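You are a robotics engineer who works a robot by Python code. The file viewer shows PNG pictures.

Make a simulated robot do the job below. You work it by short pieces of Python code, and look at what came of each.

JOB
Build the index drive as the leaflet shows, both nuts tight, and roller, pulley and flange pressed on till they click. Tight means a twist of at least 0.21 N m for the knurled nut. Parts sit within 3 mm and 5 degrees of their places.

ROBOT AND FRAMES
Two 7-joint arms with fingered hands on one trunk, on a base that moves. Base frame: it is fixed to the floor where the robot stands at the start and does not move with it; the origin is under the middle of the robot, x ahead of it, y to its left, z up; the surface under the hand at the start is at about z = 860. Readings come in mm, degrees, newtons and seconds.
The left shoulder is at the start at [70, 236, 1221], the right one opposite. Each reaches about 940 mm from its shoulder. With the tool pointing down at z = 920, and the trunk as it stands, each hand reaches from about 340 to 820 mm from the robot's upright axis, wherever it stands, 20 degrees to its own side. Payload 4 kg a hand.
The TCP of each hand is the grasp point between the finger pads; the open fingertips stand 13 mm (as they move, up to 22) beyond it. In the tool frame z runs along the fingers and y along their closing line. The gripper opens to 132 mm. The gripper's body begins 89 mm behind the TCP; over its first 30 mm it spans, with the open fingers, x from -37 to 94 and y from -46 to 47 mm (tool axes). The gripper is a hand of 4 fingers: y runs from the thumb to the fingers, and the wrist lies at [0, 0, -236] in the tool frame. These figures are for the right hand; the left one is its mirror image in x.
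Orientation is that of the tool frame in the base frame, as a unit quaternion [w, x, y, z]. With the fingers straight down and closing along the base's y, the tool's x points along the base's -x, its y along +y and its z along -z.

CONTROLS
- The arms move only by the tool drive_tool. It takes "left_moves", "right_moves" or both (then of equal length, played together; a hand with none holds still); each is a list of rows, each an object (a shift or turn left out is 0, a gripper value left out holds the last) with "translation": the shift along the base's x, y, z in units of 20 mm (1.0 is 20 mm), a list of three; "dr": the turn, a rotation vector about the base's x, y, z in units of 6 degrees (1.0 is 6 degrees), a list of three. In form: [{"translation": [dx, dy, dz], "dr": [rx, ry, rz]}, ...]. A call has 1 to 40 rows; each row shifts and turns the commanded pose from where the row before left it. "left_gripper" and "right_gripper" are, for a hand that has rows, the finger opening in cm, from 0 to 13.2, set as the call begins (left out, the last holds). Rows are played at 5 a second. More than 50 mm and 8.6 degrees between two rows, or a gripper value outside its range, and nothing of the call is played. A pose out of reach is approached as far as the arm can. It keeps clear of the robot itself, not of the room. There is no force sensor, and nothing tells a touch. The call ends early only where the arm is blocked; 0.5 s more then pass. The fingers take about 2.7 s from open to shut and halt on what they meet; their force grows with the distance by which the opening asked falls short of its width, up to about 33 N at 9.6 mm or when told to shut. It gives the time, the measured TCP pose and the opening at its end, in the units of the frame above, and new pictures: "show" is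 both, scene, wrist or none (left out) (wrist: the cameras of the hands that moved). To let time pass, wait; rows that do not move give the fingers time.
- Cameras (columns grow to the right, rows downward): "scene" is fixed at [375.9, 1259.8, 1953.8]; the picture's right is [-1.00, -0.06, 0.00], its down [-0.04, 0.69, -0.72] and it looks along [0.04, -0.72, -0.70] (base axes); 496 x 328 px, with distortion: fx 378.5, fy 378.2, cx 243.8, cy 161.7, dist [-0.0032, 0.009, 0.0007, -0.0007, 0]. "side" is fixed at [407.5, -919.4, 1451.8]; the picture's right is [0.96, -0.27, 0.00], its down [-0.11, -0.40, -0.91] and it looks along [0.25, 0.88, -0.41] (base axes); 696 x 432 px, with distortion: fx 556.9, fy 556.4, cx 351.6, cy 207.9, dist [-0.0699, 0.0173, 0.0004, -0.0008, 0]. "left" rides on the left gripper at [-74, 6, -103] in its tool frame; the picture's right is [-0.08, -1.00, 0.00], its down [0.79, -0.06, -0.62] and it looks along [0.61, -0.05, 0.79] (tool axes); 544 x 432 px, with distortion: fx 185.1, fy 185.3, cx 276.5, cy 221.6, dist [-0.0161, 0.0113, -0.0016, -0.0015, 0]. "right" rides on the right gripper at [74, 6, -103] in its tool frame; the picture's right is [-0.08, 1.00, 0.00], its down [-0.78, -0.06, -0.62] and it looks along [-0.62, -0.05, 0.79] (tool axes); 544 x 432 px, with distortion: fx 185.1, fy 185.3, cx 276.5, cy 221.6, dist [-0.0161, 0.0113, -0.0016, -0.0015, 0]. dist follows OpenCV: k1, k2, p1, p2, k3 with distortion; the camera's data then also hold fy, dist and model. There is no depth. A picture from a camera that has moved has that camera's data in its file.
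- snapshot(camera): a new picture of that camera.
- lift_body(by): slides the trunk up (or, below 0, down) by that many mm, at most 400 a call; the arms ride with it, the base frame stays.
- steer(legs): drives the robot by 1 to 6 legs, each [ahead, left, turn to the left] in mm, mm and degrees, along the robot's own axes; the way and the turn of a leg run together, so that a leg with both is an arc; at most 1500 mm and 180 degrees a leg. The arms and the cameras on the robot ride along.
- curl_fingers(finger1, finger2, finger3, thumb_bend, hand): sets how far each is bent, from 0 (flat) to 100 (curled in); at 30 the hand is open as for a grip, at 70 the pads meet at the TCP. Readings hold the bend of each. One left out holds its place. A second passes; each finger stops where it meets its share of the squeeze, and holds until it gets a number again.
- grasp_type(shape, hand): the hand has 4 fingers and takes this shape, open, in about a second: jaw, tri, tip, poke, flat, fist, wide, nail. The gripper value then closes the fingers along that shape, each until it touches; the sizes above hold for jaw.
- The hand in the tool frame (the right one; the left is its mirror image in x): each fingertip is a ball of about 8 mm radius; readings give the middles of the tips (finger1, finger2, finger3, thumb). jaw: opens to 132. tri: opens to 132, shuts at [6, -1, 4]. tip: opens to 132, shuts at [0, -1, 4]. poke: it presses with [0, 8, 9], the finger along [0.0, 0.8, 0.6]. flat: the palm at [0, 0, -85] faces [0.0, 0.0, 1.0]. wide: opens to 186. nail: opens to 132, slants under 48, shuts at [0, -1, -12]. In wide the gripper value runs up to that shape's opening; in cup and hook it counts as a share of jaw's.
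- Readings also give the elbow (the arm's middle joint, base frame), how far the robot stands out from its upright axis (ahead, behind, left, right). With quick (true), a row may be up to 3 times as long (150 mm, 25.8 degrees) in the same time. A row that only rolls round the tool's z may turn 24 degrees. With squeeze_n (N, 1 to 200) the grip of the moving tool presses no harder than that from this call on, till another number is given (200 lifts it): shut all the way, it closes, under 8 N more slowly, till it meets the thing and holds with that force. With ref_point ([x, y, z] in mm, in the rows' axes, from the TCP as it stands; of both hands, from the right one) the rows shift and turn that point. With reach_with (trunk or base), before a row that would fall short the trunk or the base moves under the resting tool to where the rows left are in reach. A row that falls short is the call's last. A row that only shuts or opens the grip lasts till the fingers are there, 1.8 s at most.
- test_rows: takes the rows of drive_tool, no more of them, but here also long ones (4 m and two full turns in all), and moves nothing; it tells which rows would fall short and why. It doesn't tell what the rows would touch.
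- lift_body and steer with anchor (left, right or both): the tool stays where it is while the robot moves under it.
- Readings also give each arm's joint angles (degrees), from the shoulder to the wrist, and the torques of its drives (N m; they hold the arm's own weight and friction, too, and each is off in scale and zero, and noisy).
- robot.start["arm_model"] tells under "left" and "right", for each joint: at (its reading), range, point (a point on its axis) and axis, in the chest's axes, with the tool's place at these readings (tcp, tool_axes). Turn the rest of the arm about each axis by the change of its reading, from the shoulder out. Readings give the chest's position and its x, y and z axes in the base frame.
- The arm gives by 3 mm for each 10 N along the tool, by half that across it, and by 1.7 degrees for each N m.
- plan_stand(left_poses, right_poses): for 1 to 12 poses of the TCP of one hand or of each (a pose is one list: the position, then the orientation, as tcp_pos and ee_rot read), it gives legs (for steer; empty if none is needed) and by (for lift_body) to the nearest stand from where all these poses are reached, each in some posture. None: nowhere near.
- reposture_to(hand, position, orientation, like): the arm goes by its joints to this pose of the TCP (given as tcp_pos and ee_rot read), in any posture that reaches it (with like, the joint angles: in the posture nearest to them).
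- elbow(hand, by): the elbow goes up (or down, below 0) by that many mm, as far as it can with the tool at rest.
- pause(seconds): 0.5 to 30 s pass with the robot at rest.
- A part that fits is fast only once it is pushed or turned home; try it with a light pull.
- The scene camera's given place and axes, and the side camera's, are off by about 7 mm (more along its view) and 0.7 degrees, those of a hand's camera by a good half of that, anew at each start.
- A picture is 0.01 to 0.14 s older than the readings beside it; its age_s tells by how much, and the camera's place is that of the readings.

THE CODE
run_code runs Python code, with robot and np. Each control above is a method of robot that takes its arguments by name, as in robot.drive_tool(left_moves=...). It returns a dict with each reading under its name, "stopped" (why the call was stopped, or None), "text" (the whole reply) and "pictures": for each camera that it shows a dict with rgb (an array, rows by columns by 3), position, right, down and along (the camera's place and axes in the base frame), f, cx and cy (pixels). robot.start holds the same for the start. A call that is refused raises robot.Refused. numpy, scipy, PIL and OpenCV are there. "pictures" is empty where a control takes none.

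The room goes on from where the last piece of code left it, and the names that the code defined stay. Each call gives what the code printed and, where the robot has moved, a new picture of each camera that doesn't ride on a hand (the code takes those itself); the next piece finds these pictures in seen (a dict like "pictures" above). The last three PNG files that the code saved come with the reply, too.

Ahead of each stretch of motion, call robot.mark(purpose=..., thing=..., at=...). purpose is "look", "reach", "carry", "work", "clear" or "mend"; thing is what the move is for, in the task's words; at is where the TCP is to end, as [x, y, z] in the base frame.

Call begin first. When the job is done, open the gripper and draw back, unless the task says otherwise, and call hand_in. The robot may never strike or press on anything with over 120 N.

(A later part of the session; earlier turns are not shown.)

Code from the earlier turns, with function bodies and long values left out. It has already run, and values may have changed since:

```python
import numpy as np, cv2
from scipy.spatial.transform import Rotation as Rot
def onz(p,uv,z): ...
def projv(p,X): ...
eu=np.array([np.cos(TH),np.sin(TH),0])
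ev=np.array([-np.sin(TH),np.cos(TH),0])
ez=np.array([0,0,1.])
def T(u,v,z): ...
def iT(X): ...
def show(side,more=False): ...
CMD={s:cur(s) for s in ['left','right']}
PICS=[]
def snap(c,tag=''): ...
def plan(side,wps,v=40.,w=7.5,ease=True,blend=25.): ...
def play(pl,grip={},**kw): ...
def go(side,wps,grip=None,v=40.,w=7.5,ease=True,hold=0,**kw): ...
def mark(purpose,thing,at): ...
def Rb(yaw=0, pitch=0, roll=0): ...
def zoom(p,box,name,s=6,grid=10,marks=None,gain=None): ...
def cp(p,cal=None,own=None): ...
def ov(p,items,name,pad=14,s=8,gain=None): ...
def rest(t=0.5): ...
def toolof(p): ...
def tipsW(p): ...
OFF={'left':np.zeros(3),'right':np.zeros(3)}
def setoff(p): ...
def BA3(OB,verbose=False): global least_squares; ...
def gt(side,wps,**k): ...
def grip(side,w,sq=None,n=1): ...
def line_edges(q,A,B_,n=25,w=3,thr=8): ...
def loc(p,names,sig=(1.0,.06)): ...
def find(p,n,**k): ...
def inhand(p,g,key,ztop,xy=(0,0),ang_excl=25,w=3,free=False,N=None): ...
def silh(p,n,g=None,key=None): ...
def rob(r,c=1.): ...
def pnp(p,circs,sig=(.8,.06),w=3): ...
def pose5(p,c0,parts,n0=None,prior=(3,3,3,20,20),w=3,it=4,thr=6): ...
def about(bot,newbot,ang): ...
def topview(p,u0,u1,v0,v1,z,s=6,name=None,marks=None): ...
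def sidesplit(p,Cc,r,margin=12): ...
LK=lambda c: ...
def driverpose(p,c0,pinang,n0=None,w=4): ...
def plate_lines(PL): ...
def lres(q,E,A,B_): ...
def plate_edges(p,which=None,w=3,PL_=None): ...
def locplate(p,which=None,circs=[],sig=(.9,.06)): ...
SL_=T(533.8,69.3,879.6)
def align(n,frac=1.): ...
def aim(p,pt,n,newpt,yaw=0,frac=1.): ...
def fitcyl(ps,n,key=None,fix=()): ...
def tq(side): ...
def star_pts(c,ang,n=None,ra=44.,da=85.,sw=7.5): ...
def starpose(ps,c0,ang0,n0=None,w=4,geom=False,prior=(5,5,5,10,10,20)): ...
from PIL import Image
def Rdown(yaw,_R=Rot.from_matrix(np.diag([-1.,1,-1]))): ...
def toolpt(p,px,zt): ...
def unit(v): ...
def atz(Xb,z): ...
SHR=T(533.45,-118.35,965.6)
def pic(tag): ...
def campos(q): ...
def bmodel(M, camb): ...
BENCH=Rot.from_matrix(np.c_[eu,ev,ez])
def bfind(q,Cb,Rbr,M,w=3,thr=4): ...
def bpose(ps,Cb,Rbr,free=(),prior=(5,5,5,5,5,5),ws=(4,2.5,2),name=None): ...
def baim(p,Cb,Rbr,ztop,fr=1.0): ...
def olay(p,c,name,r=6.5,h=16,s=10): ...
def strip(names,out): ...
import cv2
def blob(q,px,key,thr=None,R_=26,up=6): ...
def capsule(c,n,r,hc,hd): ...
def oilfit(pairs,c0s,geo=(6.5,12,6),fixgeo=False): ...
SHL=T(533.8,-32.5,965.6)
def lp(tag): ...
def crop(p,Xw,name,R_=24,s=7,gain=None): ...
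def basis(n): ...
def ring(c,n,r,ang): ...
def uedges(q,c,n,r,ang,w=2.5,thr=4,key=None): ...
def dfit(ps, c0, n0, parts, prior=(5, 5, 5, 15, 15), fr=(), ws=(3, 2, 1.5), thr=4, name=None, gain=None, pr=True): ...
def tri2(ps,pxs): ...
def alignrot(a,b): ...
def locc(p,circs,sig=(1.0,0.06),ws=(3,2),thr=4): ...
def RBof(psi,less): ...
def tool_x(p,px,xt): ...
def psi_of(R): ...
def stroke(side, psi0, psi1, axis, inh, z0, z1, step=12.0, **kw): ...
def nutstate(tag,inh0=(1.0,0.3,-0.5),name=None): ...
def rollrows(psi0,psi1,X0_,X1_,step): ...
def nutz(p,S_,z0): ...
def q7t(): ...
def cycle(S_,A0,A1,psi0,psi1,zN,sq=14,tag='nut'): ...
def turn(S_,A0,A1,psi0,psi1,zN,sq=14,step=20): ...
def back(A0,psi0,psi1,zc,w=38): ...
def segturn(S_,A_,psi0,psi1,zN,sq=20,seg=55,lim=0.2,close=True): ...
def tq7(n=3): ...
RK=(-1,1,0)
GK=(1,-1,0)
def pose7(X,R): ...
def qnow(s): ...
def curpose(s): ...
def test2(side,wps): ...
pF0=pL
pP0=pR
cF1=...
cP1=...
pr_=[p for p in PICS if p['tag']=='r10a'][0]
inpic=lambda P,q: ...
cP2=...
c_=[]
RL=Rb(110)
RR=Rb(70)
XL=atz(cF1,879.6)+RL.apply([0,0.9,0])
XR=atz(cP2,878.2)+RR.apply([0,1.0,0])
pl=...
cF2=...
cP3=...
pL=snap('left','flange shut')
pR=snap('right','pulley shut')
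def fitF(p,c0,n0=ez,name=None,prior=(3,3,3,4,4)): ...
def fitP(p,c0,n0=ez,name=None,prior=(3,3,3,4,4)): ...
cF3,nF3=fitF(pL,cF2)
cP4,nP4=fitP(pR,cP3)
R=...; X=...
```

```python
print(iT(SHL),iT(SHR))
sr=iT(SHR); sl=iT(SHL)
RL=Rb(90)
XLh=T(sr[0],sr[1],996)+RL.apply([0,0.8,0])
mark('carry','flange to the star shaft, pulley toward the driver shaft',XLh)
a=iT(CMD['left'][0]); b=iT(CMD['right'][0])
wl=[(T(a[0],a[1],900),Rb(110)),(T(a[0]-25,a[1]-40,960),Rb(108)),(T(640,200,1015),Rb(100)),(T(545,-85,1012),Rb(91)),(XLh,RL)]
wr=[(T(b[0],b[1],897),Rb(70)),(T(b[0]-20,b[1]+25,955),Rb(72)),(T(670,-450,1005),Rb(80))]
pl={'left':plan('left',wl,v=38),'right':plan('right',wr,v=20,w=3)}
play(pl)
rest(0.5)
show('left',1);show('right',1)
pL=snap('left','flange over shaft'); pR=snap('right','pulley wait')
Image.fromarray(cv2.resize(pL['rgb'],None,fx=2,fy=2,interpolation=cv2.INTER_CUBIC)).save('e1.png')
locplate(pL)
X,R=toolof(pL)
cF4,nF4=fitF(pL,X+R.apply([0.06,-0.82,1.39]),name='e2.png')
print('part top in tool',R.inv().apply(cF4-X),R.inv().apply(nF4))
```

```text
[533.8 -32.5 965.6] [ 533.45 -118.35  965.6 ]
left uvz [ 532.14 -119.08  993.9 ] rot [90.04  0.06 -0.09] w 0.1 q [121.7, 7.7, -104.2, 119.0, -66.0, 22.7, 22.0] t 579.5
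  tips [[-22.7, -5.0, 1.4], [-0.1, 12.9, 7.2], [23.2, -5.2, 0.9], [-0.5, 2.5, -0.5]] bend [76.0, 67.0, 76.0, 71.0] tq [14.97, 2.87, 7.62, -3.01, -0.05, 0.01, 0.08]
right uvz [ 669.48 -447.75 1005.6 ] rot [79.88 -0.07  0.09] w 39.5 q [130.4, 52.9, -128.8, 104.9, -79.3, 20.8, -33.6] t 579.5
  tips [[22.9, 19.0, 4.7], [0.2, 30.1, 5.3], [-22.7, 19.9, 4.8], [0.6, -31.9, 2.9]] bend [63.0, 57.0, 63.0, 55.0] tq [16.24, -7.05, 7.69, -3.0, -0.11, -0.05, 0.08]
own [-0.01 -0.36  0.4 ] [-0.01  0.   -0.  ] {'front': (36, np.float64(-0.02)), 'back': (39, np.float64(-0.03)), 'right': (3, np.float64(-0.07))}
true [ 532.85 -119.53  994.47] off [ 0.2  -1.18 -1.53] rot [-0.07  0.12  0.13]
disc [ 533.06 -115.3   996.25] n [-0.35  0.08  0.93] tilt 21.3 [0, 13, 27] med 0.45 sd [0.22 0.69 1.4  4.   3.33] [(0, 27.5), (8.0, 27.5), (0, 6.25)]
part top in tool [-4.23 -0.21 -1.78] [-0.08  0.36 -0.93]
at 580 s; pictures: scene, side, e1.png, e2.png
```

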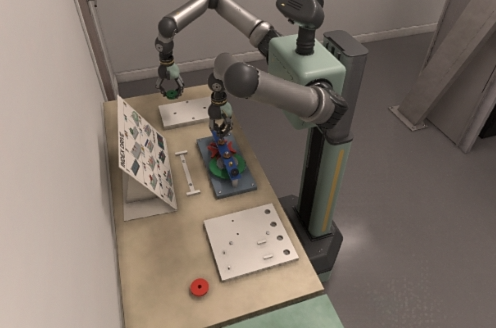

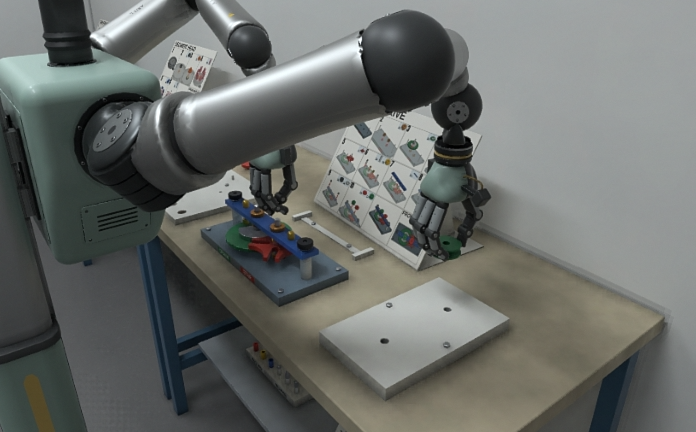

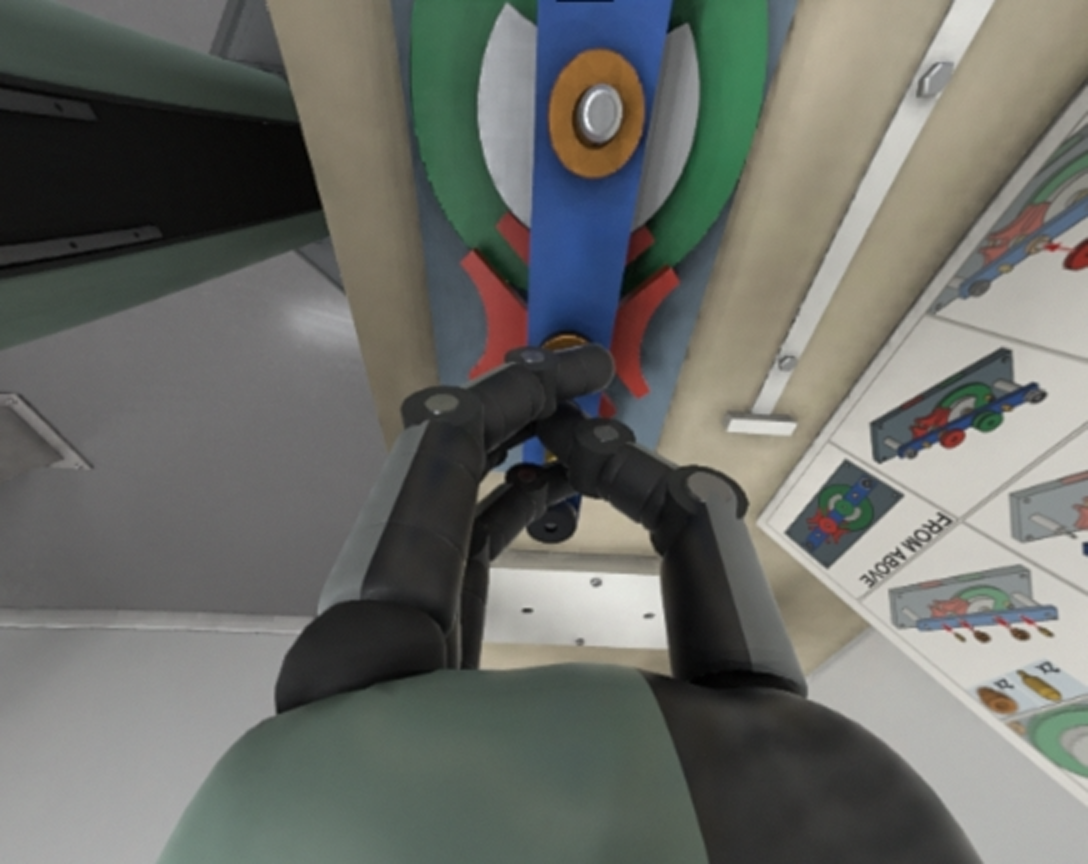

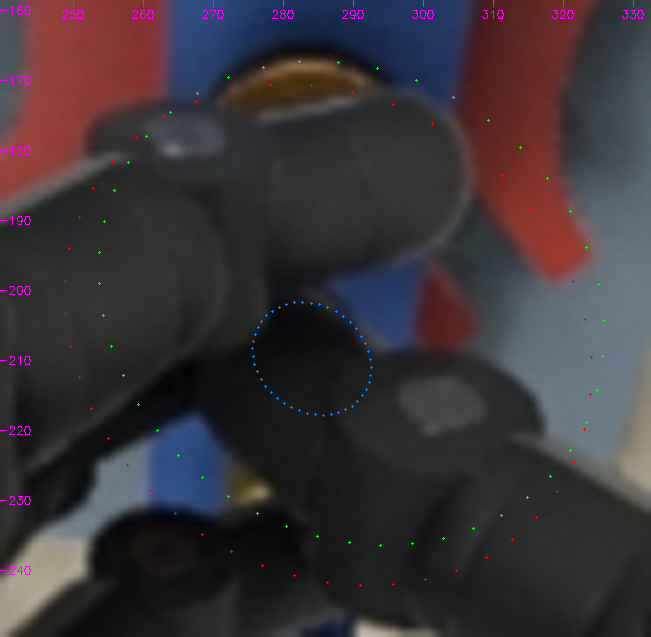

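```python
pC=snap('scene','flange dropped')
zoom(pC,(170,260,230,315),'e1.png',s=14)
pS=snap('side','flange dropped'); zoom(pS,(220,140,290,190),'e2.png',s=12)
X,R=toolof(pR); 
cP5,nP5=fitP(pR,X+R.apply([0.15,-0.54,-1.73]),name='e3.png')
print('pulley top in tool',R.inv().apply(cP5-X),R.inv().apply(nP5))
old=[p for p in PICS if p['cam']=='scene']; print([(p['id'],p['tag']) for p in old])
def redc(p,box):
    x0,y0,x1,y1=box; a=p['rgb'][y0:y1,x0:x1].astype(float); w=np.clip(a[...,0]-a[...,1]-40,0,30)
    yy,xx=np.mgrid[y0:y1,x0:x1]; return np.array([(w*xx).sum(),(w*yy).sum()])/w.sum(),w.sum()/30
for p in old: 
    try: print(p['id'],redc(p,(180,270,220,310)))
    except Exception as e: print(e)
```

```text
disc [ 669.5  -447.97 1009.22] n [-0.01  0.01  1.  ] tilt 0.7 [29, 15, 60] med 0.23 sd [0.08 0.15 0.23 0.37 0.4 ] [(0, 25.75), (16.5, 25.75), (0, 6.15)]
pulley top in tool [-0.05 -0.7  -2.31] [-0.01  0.01 -1.  ]
[(0, 'start'), (41, ''), (237, 'base'), (252, 'flange dropped')]
0 (array([197.3 , 290.54]), np.float64(280.4))
41 (array([197.28, 290.53]), np.float64(285.8666666666667))
237 (array([197.28, 290.53]), np.float64(286.6))
252 (array([199.18, 286.63]), np.float64(277.2))
at 582 s; pictures: e1.png, e2.png, e3.png
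```

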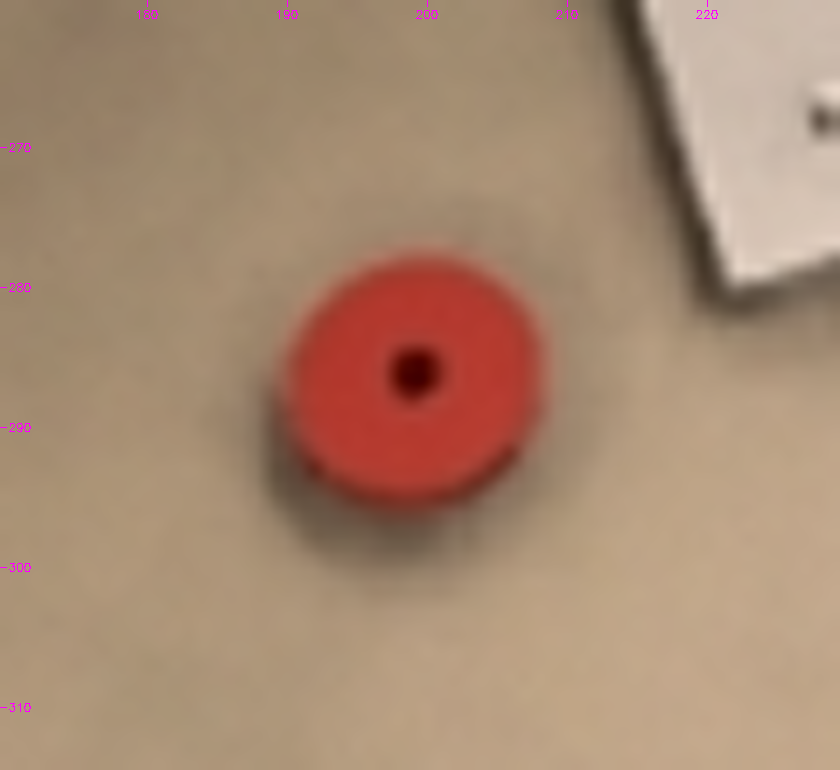

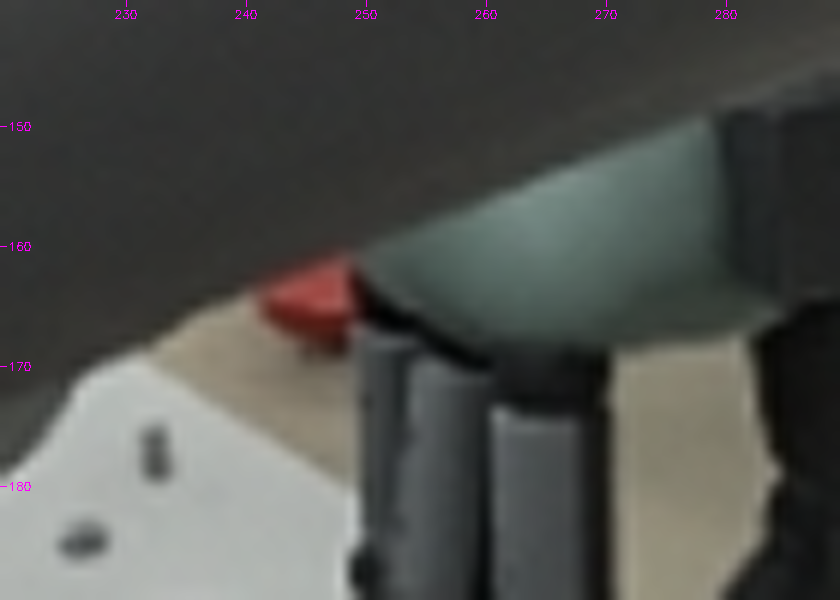

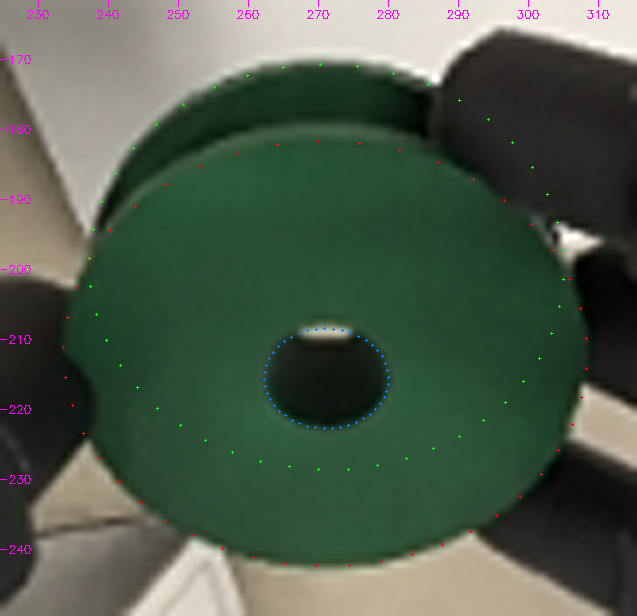

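```python
q0=cp(PICS[237]); q1=cp(pC)
d=onz(q1,np.array([199.18,286.63]),877)-onz(q0,np.array([197.28,290.53]),877); print('moved',iT(d))
d=np.ravel(d)
cFn=cF2+d; f=iT(cFn); print(f)
RL0=Rb(110); 
ROLL=Rot.from_rotvec([np.radians(2.0),0,0])
for sgn in (1,-1):
    Rt=RL0*Rot.from_rotvec([sgn*np.radians(2.0),0,0])
    print(sgn,'thumb z',Rt.apply([0,-37,3])[2],'finger z',Rt.apply([0,30,5.3])[2])
```

```text
moved [ -8.41 -10.7    0.  ]
[760.23 436.55 878.11]
1 thumb z -1.7068911030647518 finger z -6.343756284276237
-1 thumb z -4.289453859049823 finger z -4.249786482126178
at 582 s; pictures: none, as the robot has not moved
```

```python
RLf=Rb(110)*Rot.from_rotvec([-np.radians(2.0),0,0])
RR=Rb(90)
XRh=T(sl[0],sl[1],992)+RR.apply([0,0.7,0])
mark('mend','flange that slipped (left hand); pulley to the driver shaft (right hand)',T(f[0],f[1],877))
wl=[(T(548,-70,1014),Rb(91)),(T(645,200,1008),Rb(100)),(T(f[0]-10,f[1]-18,945),RLf),(T(f[0],f[1]+0.5,912),RLf)]
wr=[(T(590,-260,1015),Rb(85)),(T(540,-60,1008),Rb(90)),(XRh,RR)]
pl={'left':plan('left',wl,v=44),'right':plan('right',wr,v=28,w=3)}
print(len(pl['left']),len(pl['right']))
play(pl,{'left':74})
rest(0.5)
show('left',1);show('right',1)
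pL=snap('left','flange hover2'); pR=snap('right','pulley over shaft')
Image.fromarray(cv2.resize(pR['rgb'],None,fx=2,fy=2,interpolation=cv2.INTER_CUBIC)).save('f1.png')
locplate(pR)
X,R=toolof(pR)
cP6,nP6=fitP(pR,X+R.apply([-0.05,-0.7,-2.31]),name='f2.png')
print('part top in tool',R.inv().apply(cP6-X),R.inv().apply(nP6))
setoff(pL)
cF5,nF5=fitF(pL,cFn,name='f3.png',prior=(5,5,3,3,3))
```

```text
16 18
left uvz [760.58 435.61 910.3 ] rot [110.05   1.59  -1.3 ] w 73.0 q [107.5, 43.3, -135.4, 52.2, -72.5, 30.8, -62.2] t 587.1
  tips [[-22.8, 44.9, 5.1], [-0.4, 43.4, 5.8], [23.1, 45.7, 4.9], [-0.2, -46.7, 3.1]] bend [48.0, 48.0, 48.0, 48.0] tq [20.1, -3.99, 5.55, -4.01, -0.08, -0.03, 0.07]
right uvz [532.83 -29.34 993.5 ] rot [90.04 -0.06  0.09] w 39.1 q [121.6, 1.6, -104.4, 113.9, -64.6, 23.1, 24.0] t 587.1
  tips [[22.9, 19.0, 4.7], [0.2, 30.1, 5.3], [-22.7, 19.9, 4.8], [0.6, -31.9, 2.9]] bend [63.0, 57.0, 63.0, 55.0] tq [15.81, 3.6, 6.62, -3.59, -0.08, -0.03, 0.02]
own [ 1.58 -0.25 -0.89] [ 0.01 -0.02 -0.02] {'front': (23, np.float64(-0.08)), 'back': (27, np.float64(-0.02)), 'left': (6, np.float64(-0.01))}
true [532.37 -30.64 993.01] off [-0.73  1.86  1.01] rot [ 0.15 -0.05 -0.09]
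disc [533.07 -31.15 996.15] n [-0.01  0.    1.  ] tilt 0.8 [28, 13, 60] med 0.20 sd [0.06 0.15 0.22 0.38 0.4 ] [(0, 25.75), (16.5, 25.75), (0, 6.15)]
part top in tool [ 0.5  -0.7  -3.14] [-0.    0.01 -1.  ]
true [759.96 436.09 910.  ] off [-0.27 -0.96 -2.  ] rot [-0.01  0.15  0.31]
disc [759.36 437.01 876.96] n [0.   0.01 1.  ] tilt 0.6 [32, 23, 60] med 0.03 sd [0.09 0.16 0.34 0.48 0.51] [(0, 27.5), (8.0, 27.5), (0, 6.25)]
at 587 s; pictures: scene, side, f1.png, f2.png, f3.png
```

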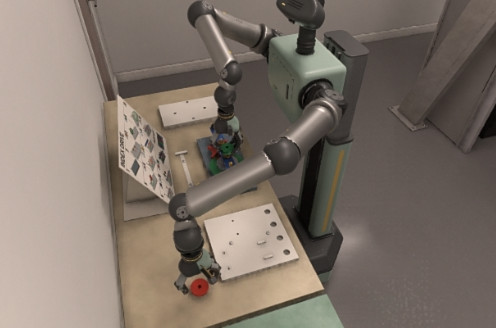

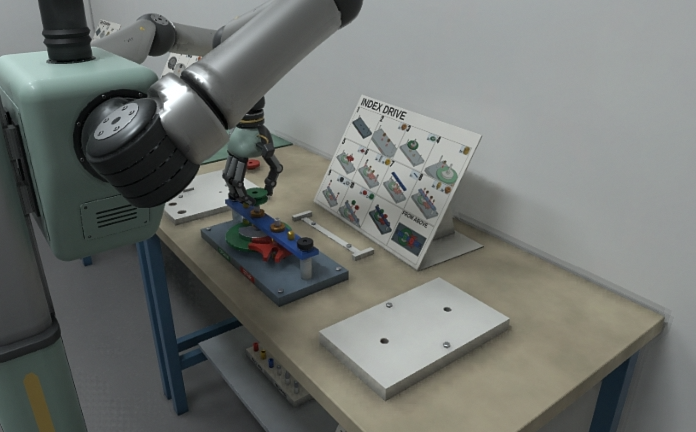

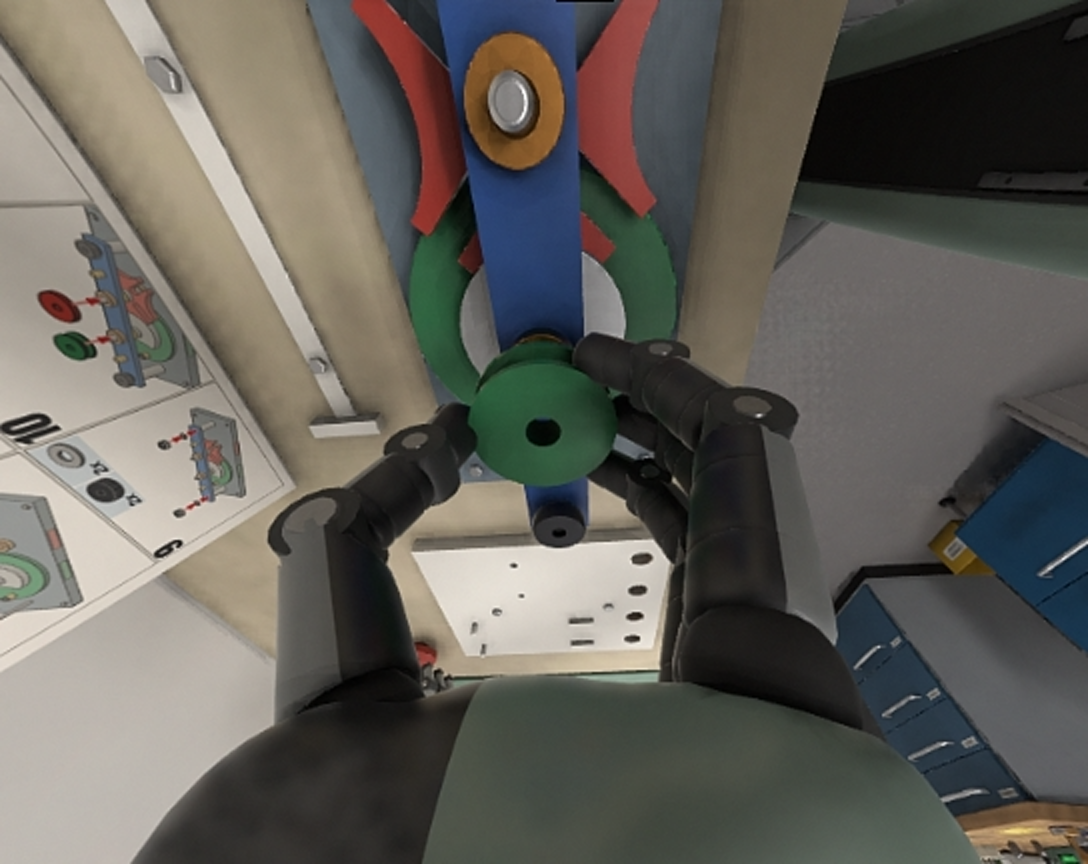

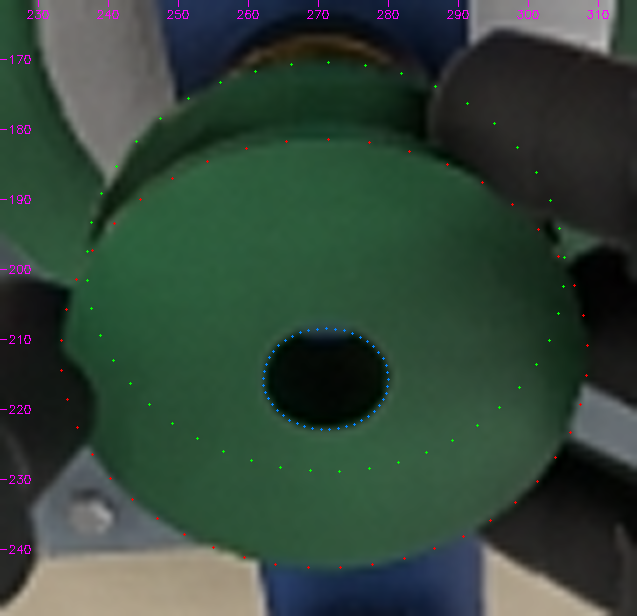

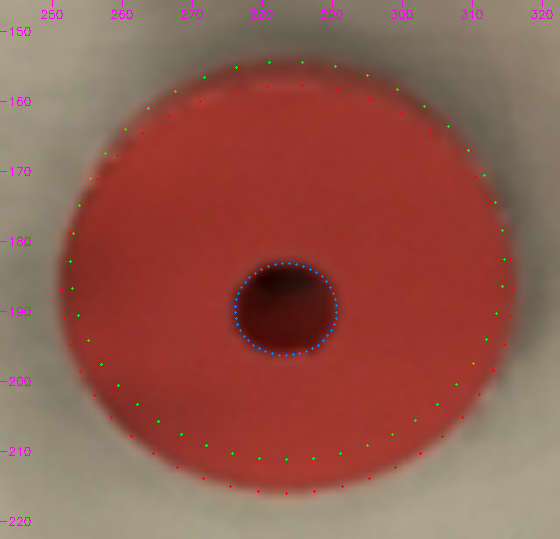

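```python
def nofing(p,rr=11.5):
    X,R=toolof(p); q=cp(p); tips=X+R.apply(p['tips'])
    ut=projv(q,tips); rp=np.array([rr*185/np.linalg.norm(t-campos(q)) for t in tips])
    def m(P,q_):
        u=projv(q_,P); return (np.linalg.norm(u[:,None]-ut[None],axis=2)>rp[None]+1).all(1)
    return m
def fitP2(p,c0,n0=ez,name=None,prior=(1.5,1.5,2,3,3)):
    m=nofing(p)
    return dfit([p],c0,n0,[[0,25.75,'far',GK,m],[16.5,25.75,'near',GK,m],[0,6.15,'far',None]],prior=prior,ws=(3,2,1.5),name=name)[:2]
for tag in ('pulley shut','pulley wait','pulley over shaft'):
    p=[p for p in PICS if p['tag']==tag][0]; X,R=toolof(p)
    c,n=fitP2(p,X+R.apply([0,-0.7,-2.3]),name='g1.png'); print(tag,R.inv().apply(c-X),R.inv().apply(n))
cP6,nP6=c,n
ov(pR,[(SHR,5.0),(SHR,6.0),(atz(SHR,950),14.8)],'g2.png',s=10)
ov(pR,[(atz(SHL,950),14.8),(atz(SL_,959),15),(atz(SL_,959),4)],'g3.png',s=8)
```

```text
disc [ 800.61 -610.48  878.38] n [0. 0. 1.] tilt 0.2 [17, 15, 32] med 0.01 sd [0.1  0.15 0.25 0.43 0.53] [(0, 25.75), (16.5, 25.75), (0, 6.15)]
pulley shut [ 0.22 -0.51 -1.83] [-0. -0. -1.]
disc [ 669.46 -448.06 1009.08] n [-0.02 -0.01  1.  ] tilt 1.0 [16, 14, 32] med 0.03 sd [0.1  0.18 0.27 0.44 0.6 ] [(0, 25.75), (16.5, 25.75), (0, 6.15)]
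pulley wait [ 0.04 -0.68 -2.17] [ 0.01  0.01 -1.  ]
disc [533.06 -31.46 996.25] n [-0.   -0.02  1.  ] tilt 0.9 [16, 12, 31] med 0.03 sd [0.09 0.2  0.28 0.51 0.7 ] [(0, 25.75), (16.5, 25.75), (0, 6.15)]
pulley over shaft [ 0.81 -0.69 -3.23] [ 0.01  0.   -1.  ]
at 587 s; pictures: g1.png, g2.png, g3.png
```

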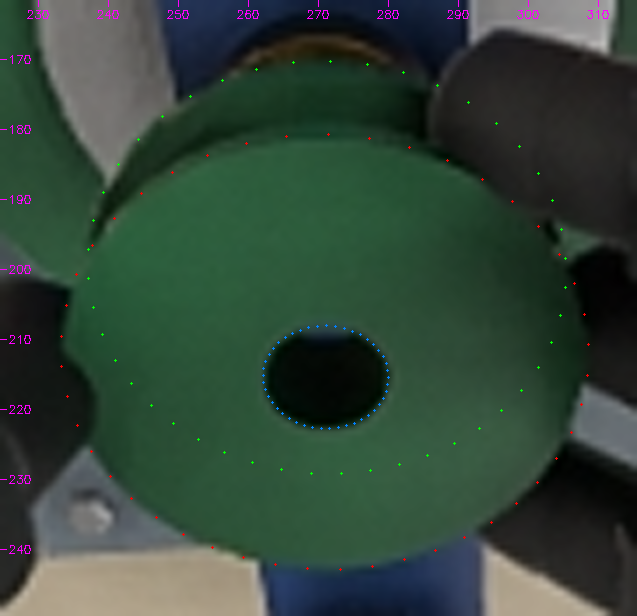

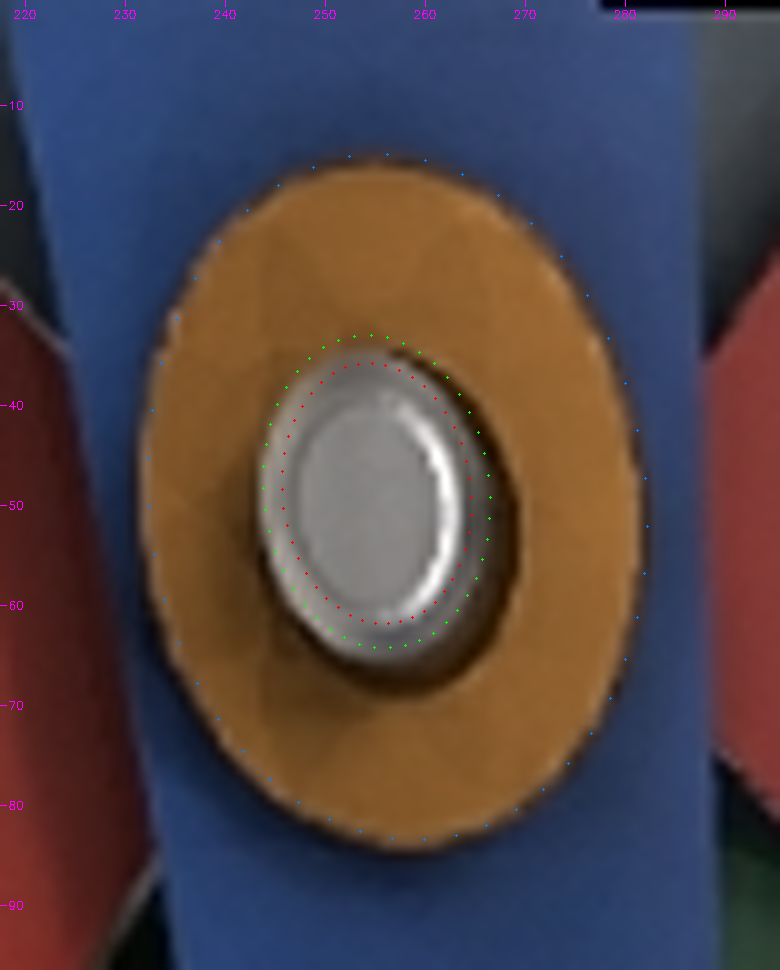

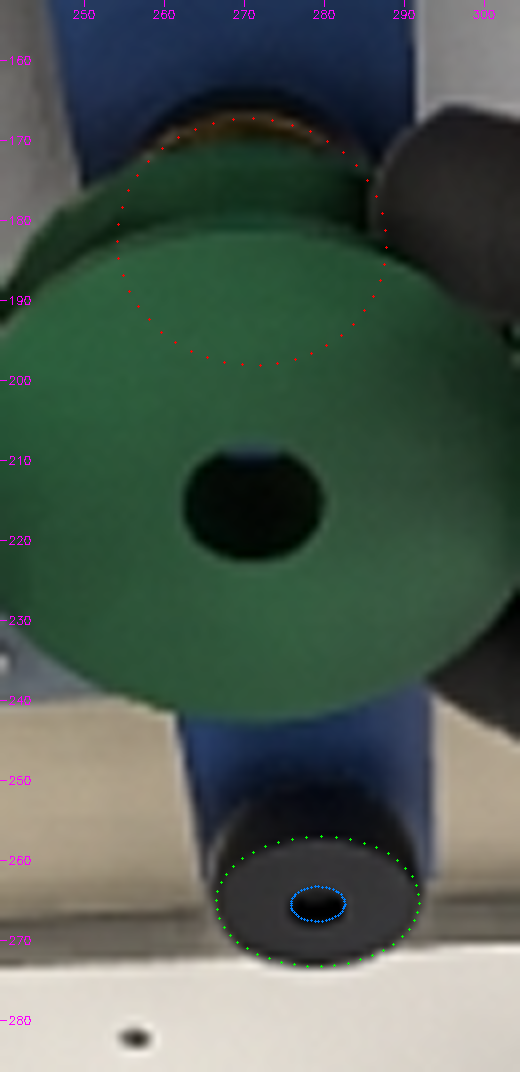

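```python
pl_=[p for p in PICS if p['tag']=='flange over shaft'][0]
ov(pl_,[(SHL,4.0),(SHL-2*ez,6.0),(atz(SHL,950),14.8)],'g2.png',s=10)
PT=np.array([0.15,-0.68,-2.4]); PN=unit(np.array([0.008,0.006,-1]))
def pulleyin(p):
    X,R=toolof(p); n=R.apply(PN); c=X+R.apply(PT); return c,n,c-16.3*n
c,n,b=pulleyin(pR); print(iT(c),BENCH.inv().apply(n),iT(b))
Xn,Rn=aim(pR,b,n,SHL+3.0*ez,frac=0.8)
mark('carry','pulley onto the driver shaft',atz(SHL,964))
go('right',[(Xn,Rn)],v=6)
rest(0.5)
pR=snap('right','pulley at tip'); locplate(pR)
c,n,b=pulleyin(pR); print('model',iT(c),BENCH.inv().apply(n),iT(b-SHL))
c2,n2=fitP2(pR,c,n,name='g1.png'); X,R=toolof(pR); print(R.inv().apply(c2-X),R.inv().apply(n2),iT(c2-16.3*n2-SHL))
show('right',1)
```

```text
[533.05 -30.8  995.41] [-0.01 -0.01  1.  ] [533.16 -30.62 979.12]
own [1.07 0.41 0.21] [-0.01 -0.01 -0.02] {'front': (22, np.float64(-0.02)), 'back': (27, np.float64(-0.02)), 'left': (11, np.float64(0.04))}
true [532.36 -34.67 982.34] off [-1.45 -0.42  0.85] rot [ 0.14 -0.04 -0.  ]
model [533.06 -34.81 984.74] [-0. -0.  1.] [-0.73 -2.28  2.84]
disc [533.06 -35.27 985.4 ] n [-0.01  0.01  1.  ] tilt 0.6 [16, 13, 31] med 0.03 sd [0.09 0.2  0.29 0.47 0.67] [(0, 25.75), (16.5, 25.75), (0, 6.15)]
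[ 0.61 -0.68 -3.06] [-0.    0.01 -1.  ] [-0.6  -2.87  3.5 ]
right uvz [533.2  -31.96 981.  ] rot [89.95  0.07 -0.51] w 39.1 q [120.5, 1.2, -105.4, 113.7, -64.5, 22.3, 23.8] t 588.4
  tips [[22.9, 19.0, 4.7], [0.2, 30.1, 5.3], [-22.7, 19.9, 4.8], [0.6, -31.9, 2.9]] bend [63.0, 57.0, 63.0, 55.0] tq [16.7, 3.22, 6.9, -3.56, -0.15, -0.01, 0.04]
at 588 s; pictures: scene, side, g2.png, g1.png
```

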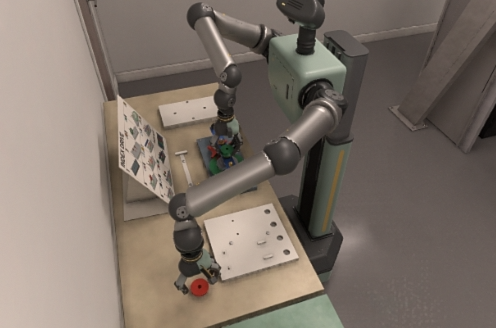

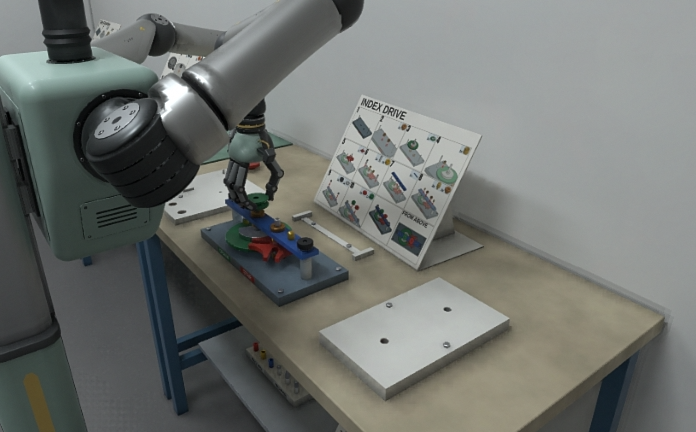

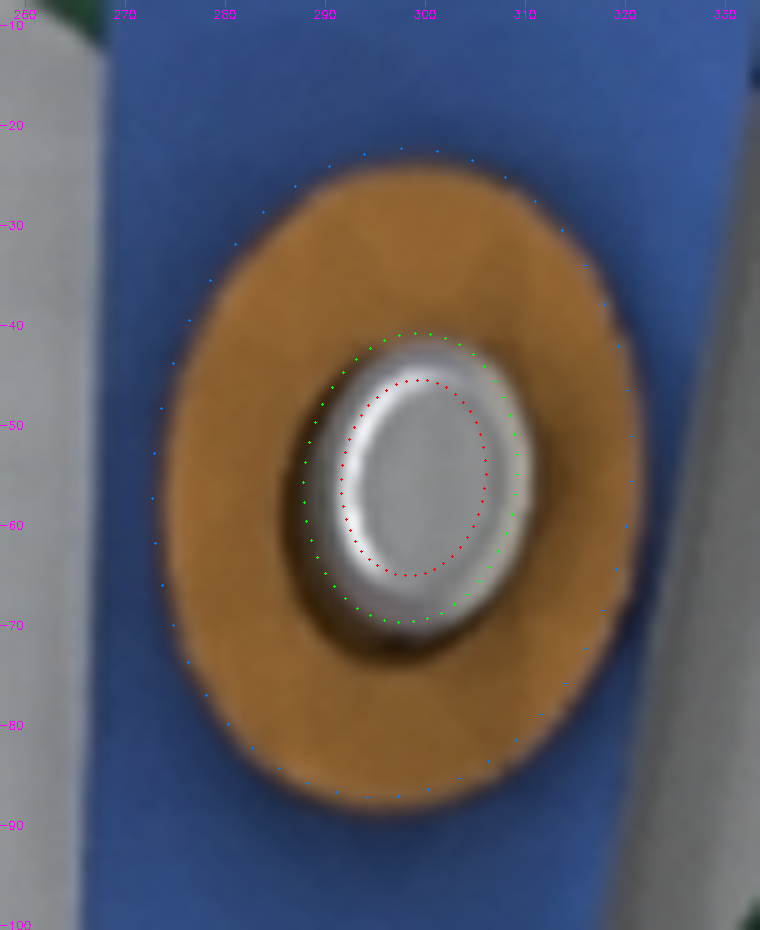

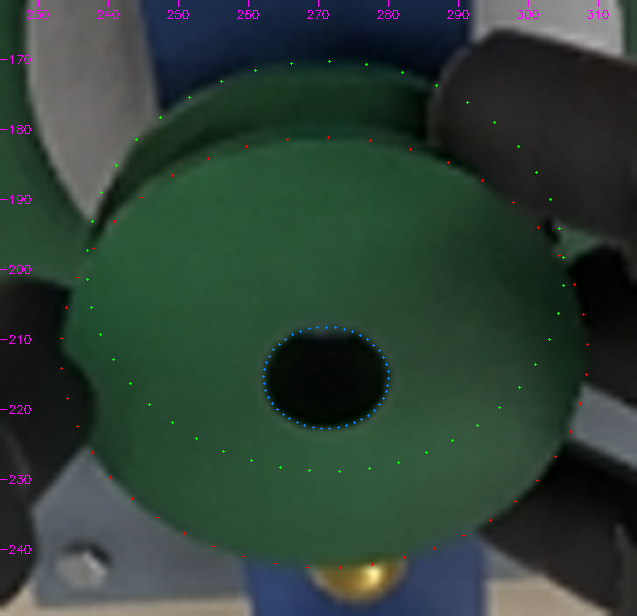

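```python
X,R=CMD['right']
go('right',[(X+0.8*eu+1.3*ev-1.0*ez,R)],v=6)
rest(0.5)
pR=snap('right','pulley at tip2'); locplate(pR)
c,n,b=pulleyin(pR); print('model',iT(c),BENCH.inv().apply(n),iT(b-SHL))
show('right',1)
ov(pR,[(SHR,4.0),(SHR-2*ez,6.0),(atz(SHR,950),14.8)],'g2.png',s=10)
```

```text
own [ 0.55 -0.53  1.04] [ 0.02 -0.01 -0.01] {'front': (22, np.float64(0.04)), 'back': (26, np.float64(-0.08)), 'left': (10, np.float64(0.01))}
true [533.19 -32.42 981.04] off [-1.43  0.53  0.55] rot [ 0.03 -0.17 -0.16]
model [533.87 -32.56 983.43] [-0. -0.  1.] [ 0.13 -0.06  1.53]
right uvz [533.73 -30.88 981.1 ] rot [89.95  0.07 -0.51] w 39.1 q [120.4, 0.9, -105.5, 113.3, -64.4, 22.3, 23.6] t 589.5
  tips [[22.9, 19.0, 4.7], [0.2, 30.1, 5.3], [-22.7, 19.9, 4.8], [0.6, -31.9, 2.9]] bend [63.0, 57.0, 63.0, 55.0] tq [16.83, 2.38, 5.78, -3.24, 0.04, -0.03, 0.1]
at 590 s; pictures: scene, side, g2.png
```

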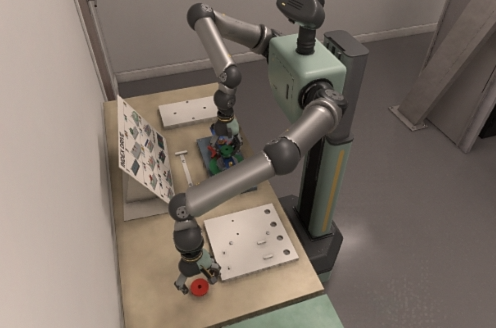

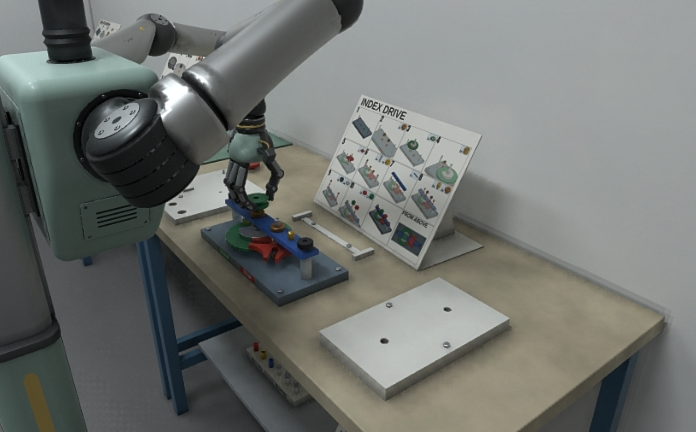

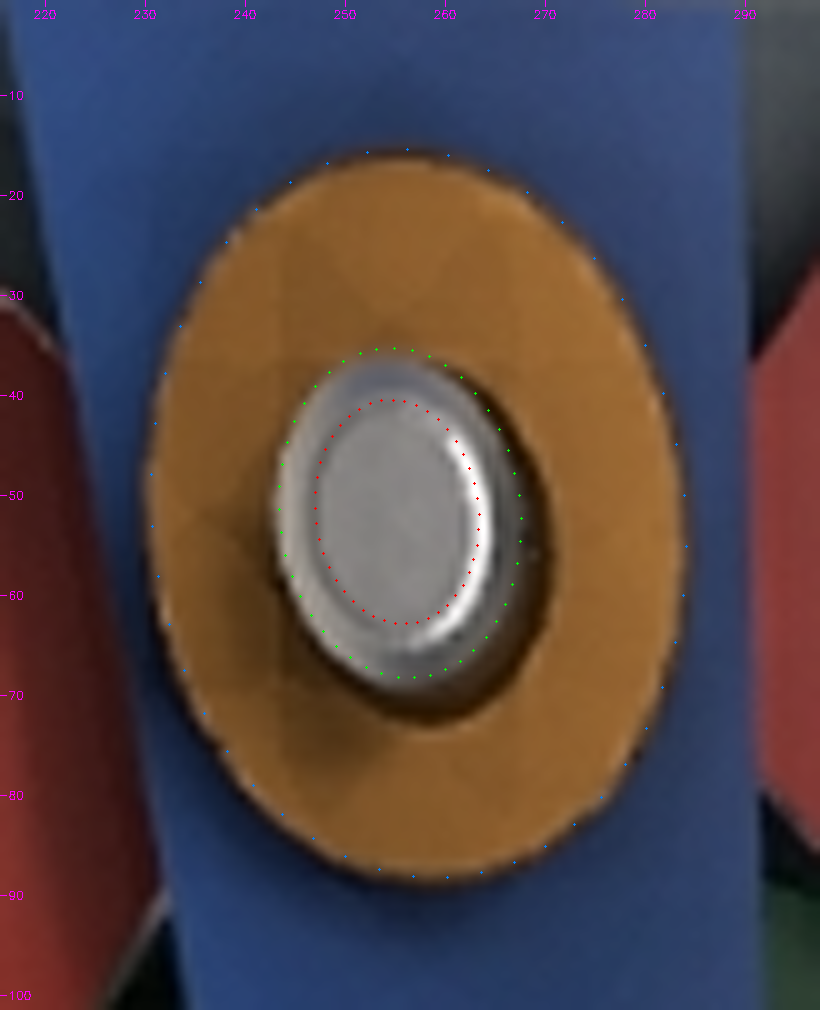

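```python
mark('work','press the pulley onto the driver shaft',atz(SHL,963))
X,R=CMD['right']; tq0=tq('right')
go('right',[(X-8.0*ez,R)],v=3)
def chkP(tag,name='g1.png'):
    global pR
    pR=snap('right',tag); locplate(pR)
    c,n,b=pulleyin(pR); c2,n2=fitP2(pR,c,n,name=None); X,R=toolof(pR)
    print('model top',iT(c),'| in tool',R.inv().apply(c2-X),R.inv().apply(n2),'cmd z',CMD['right'][0][2]); show('right',1)
    zoom(pR,(205,150,335,265),name,s=8,gain=(0,170))
    return c2,n2
chkP('pulley on 6');
```

```text
own [ 0.55 -0.95 -0.45] [ 0.03 -0.   -0.01] {'front': (21, np.float64(0.03)), 'back': (26, np.float64(-0.03)), 'left': (11, np.float64(-0.07))}
true [533.92 -32.83 972.71] off [-0.69  0.13  0.22] rot [ 0.01 -0.03 -0.16]
disc [534.51 -33.7  976.18] n [0.   0.01 1.  ] tilt 0.6 [16, 13, 32] med 0.05 sd [0.08 0.18 0.27 0.45 0.61] [(0, 25.75), (16.5, 25.75), (0, 6.15)]
model top [534.61 -32.96 975.11] | in tool [ 0.9  -0.58 -3.47] [-0.  0. -1.] cmd z 972.488412352237
right uvz [533.88 -32.97 971.4 ] rot [89.95  0.07 -0.51] w 39.1 q [120.5, 0.5, -106.7, 113.4, -63.2, 21.9, 23.8] t 590.8
  tips [[22.9, 19.0, 4.7], [0.2, 30.1, 5.3], [-22.7, 19.9, 4.8], [0.6, -31.9, 2.9]] bend [64.0, 57.0, 63.0, 55.0] tq [15.73, 3.3, 6.72, -3.75, 0.2, -0.41, 0.07]
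at 591 s; pictures: scene, side, g1.png
```

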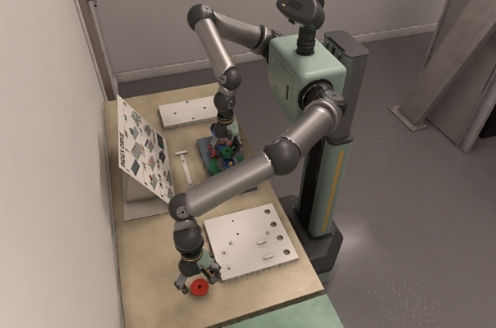

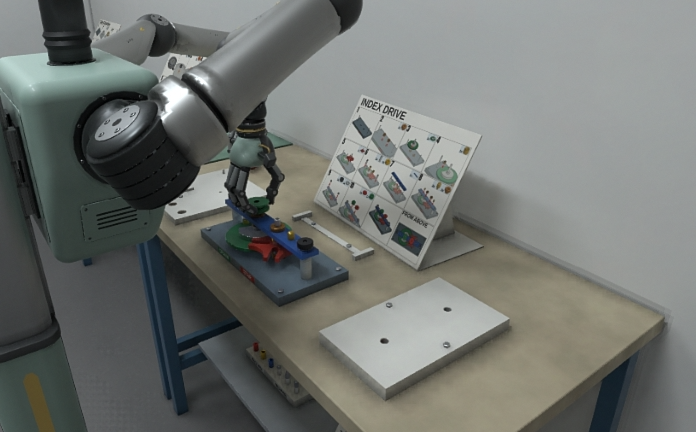

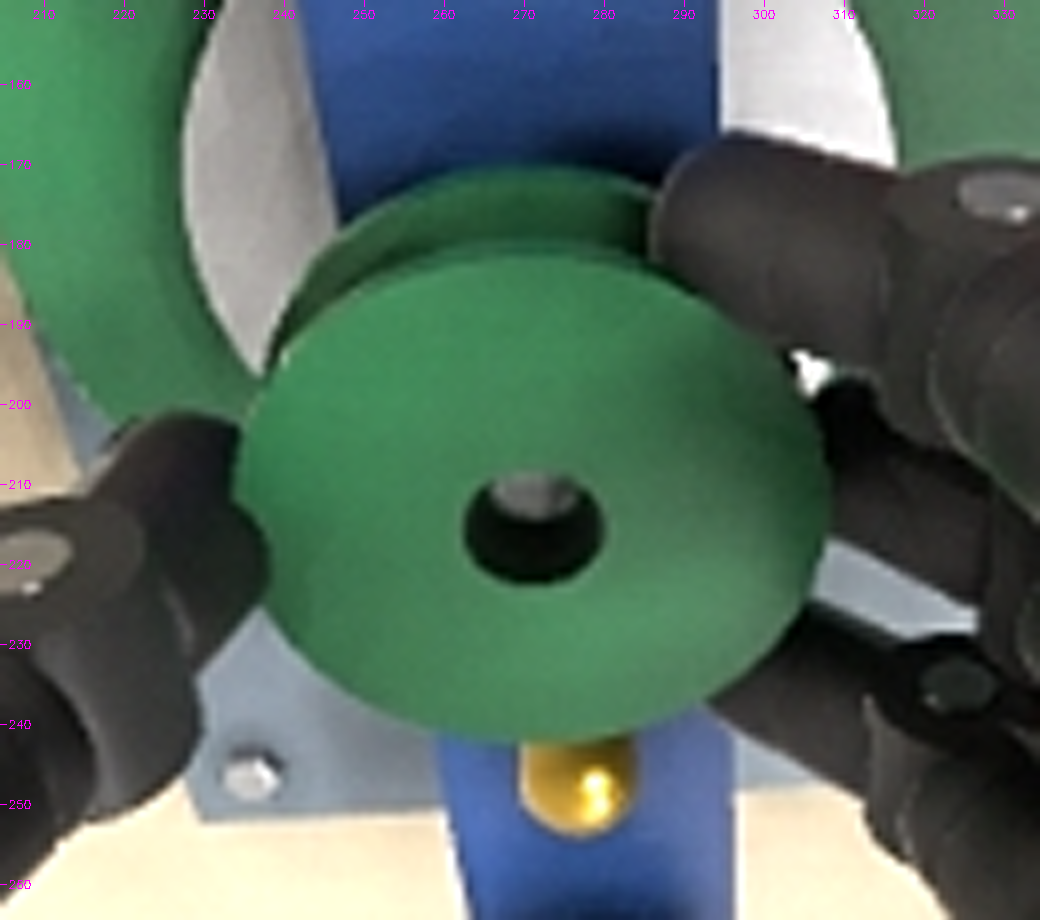

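```python
X,R=CMD['right']
go('right',[(X-10.0*ez-0.3*eu,R)],v=3)
chkP('pulley on 16');
```

```text
own [ 0.13 -0.56 -0.43] [ 0.02  0.01 -0.02] {'front': (22, np.float64(-0.01)), 'back': (26, np.float64(-0.05)), 'left': (12, np.float64(-0.08))}
true [533.24 -33.31 968.07] off [-1.07 -0.36  5.58] rot [ 0.12 -0.05 -0.17]
disc [534.02 -33.84 971.71] n [0.01 0.   1.  ] tilt 0.6 [16, 12, 31] med 0.06 sd [0.09 0.22 0.31 0.45 0.65] [(0, 25.75), (16.5, 25.75), (0, 6.15)]
model top [533.93 -33.45 970.47] | in tool [ 0.55 -0.76 -3.64] [ 0. -0. -1.] cmd z 962.488412352237
right uvz [533.2  -32.49 967.  ] rot [89.95  0.07 -0.51] w 39.4 q [119.8, 0.3, -107.1, 113.1, -63.1, 21.3, 23.7] t 592.1
  tips [[22.9, 19.0, 4.7], [0.2, 30.1, 5.3], [-22.7, 19.9, 4.8], [0.6, -31.9, 2.9]] bend [64.0, 57.0, 63.0, 55.0] tq [12.22, 1.09, 4.42, -2.7, 0.49, -0.74, -0.01]
at 592 s; pictures: scene, side, g1.png
```

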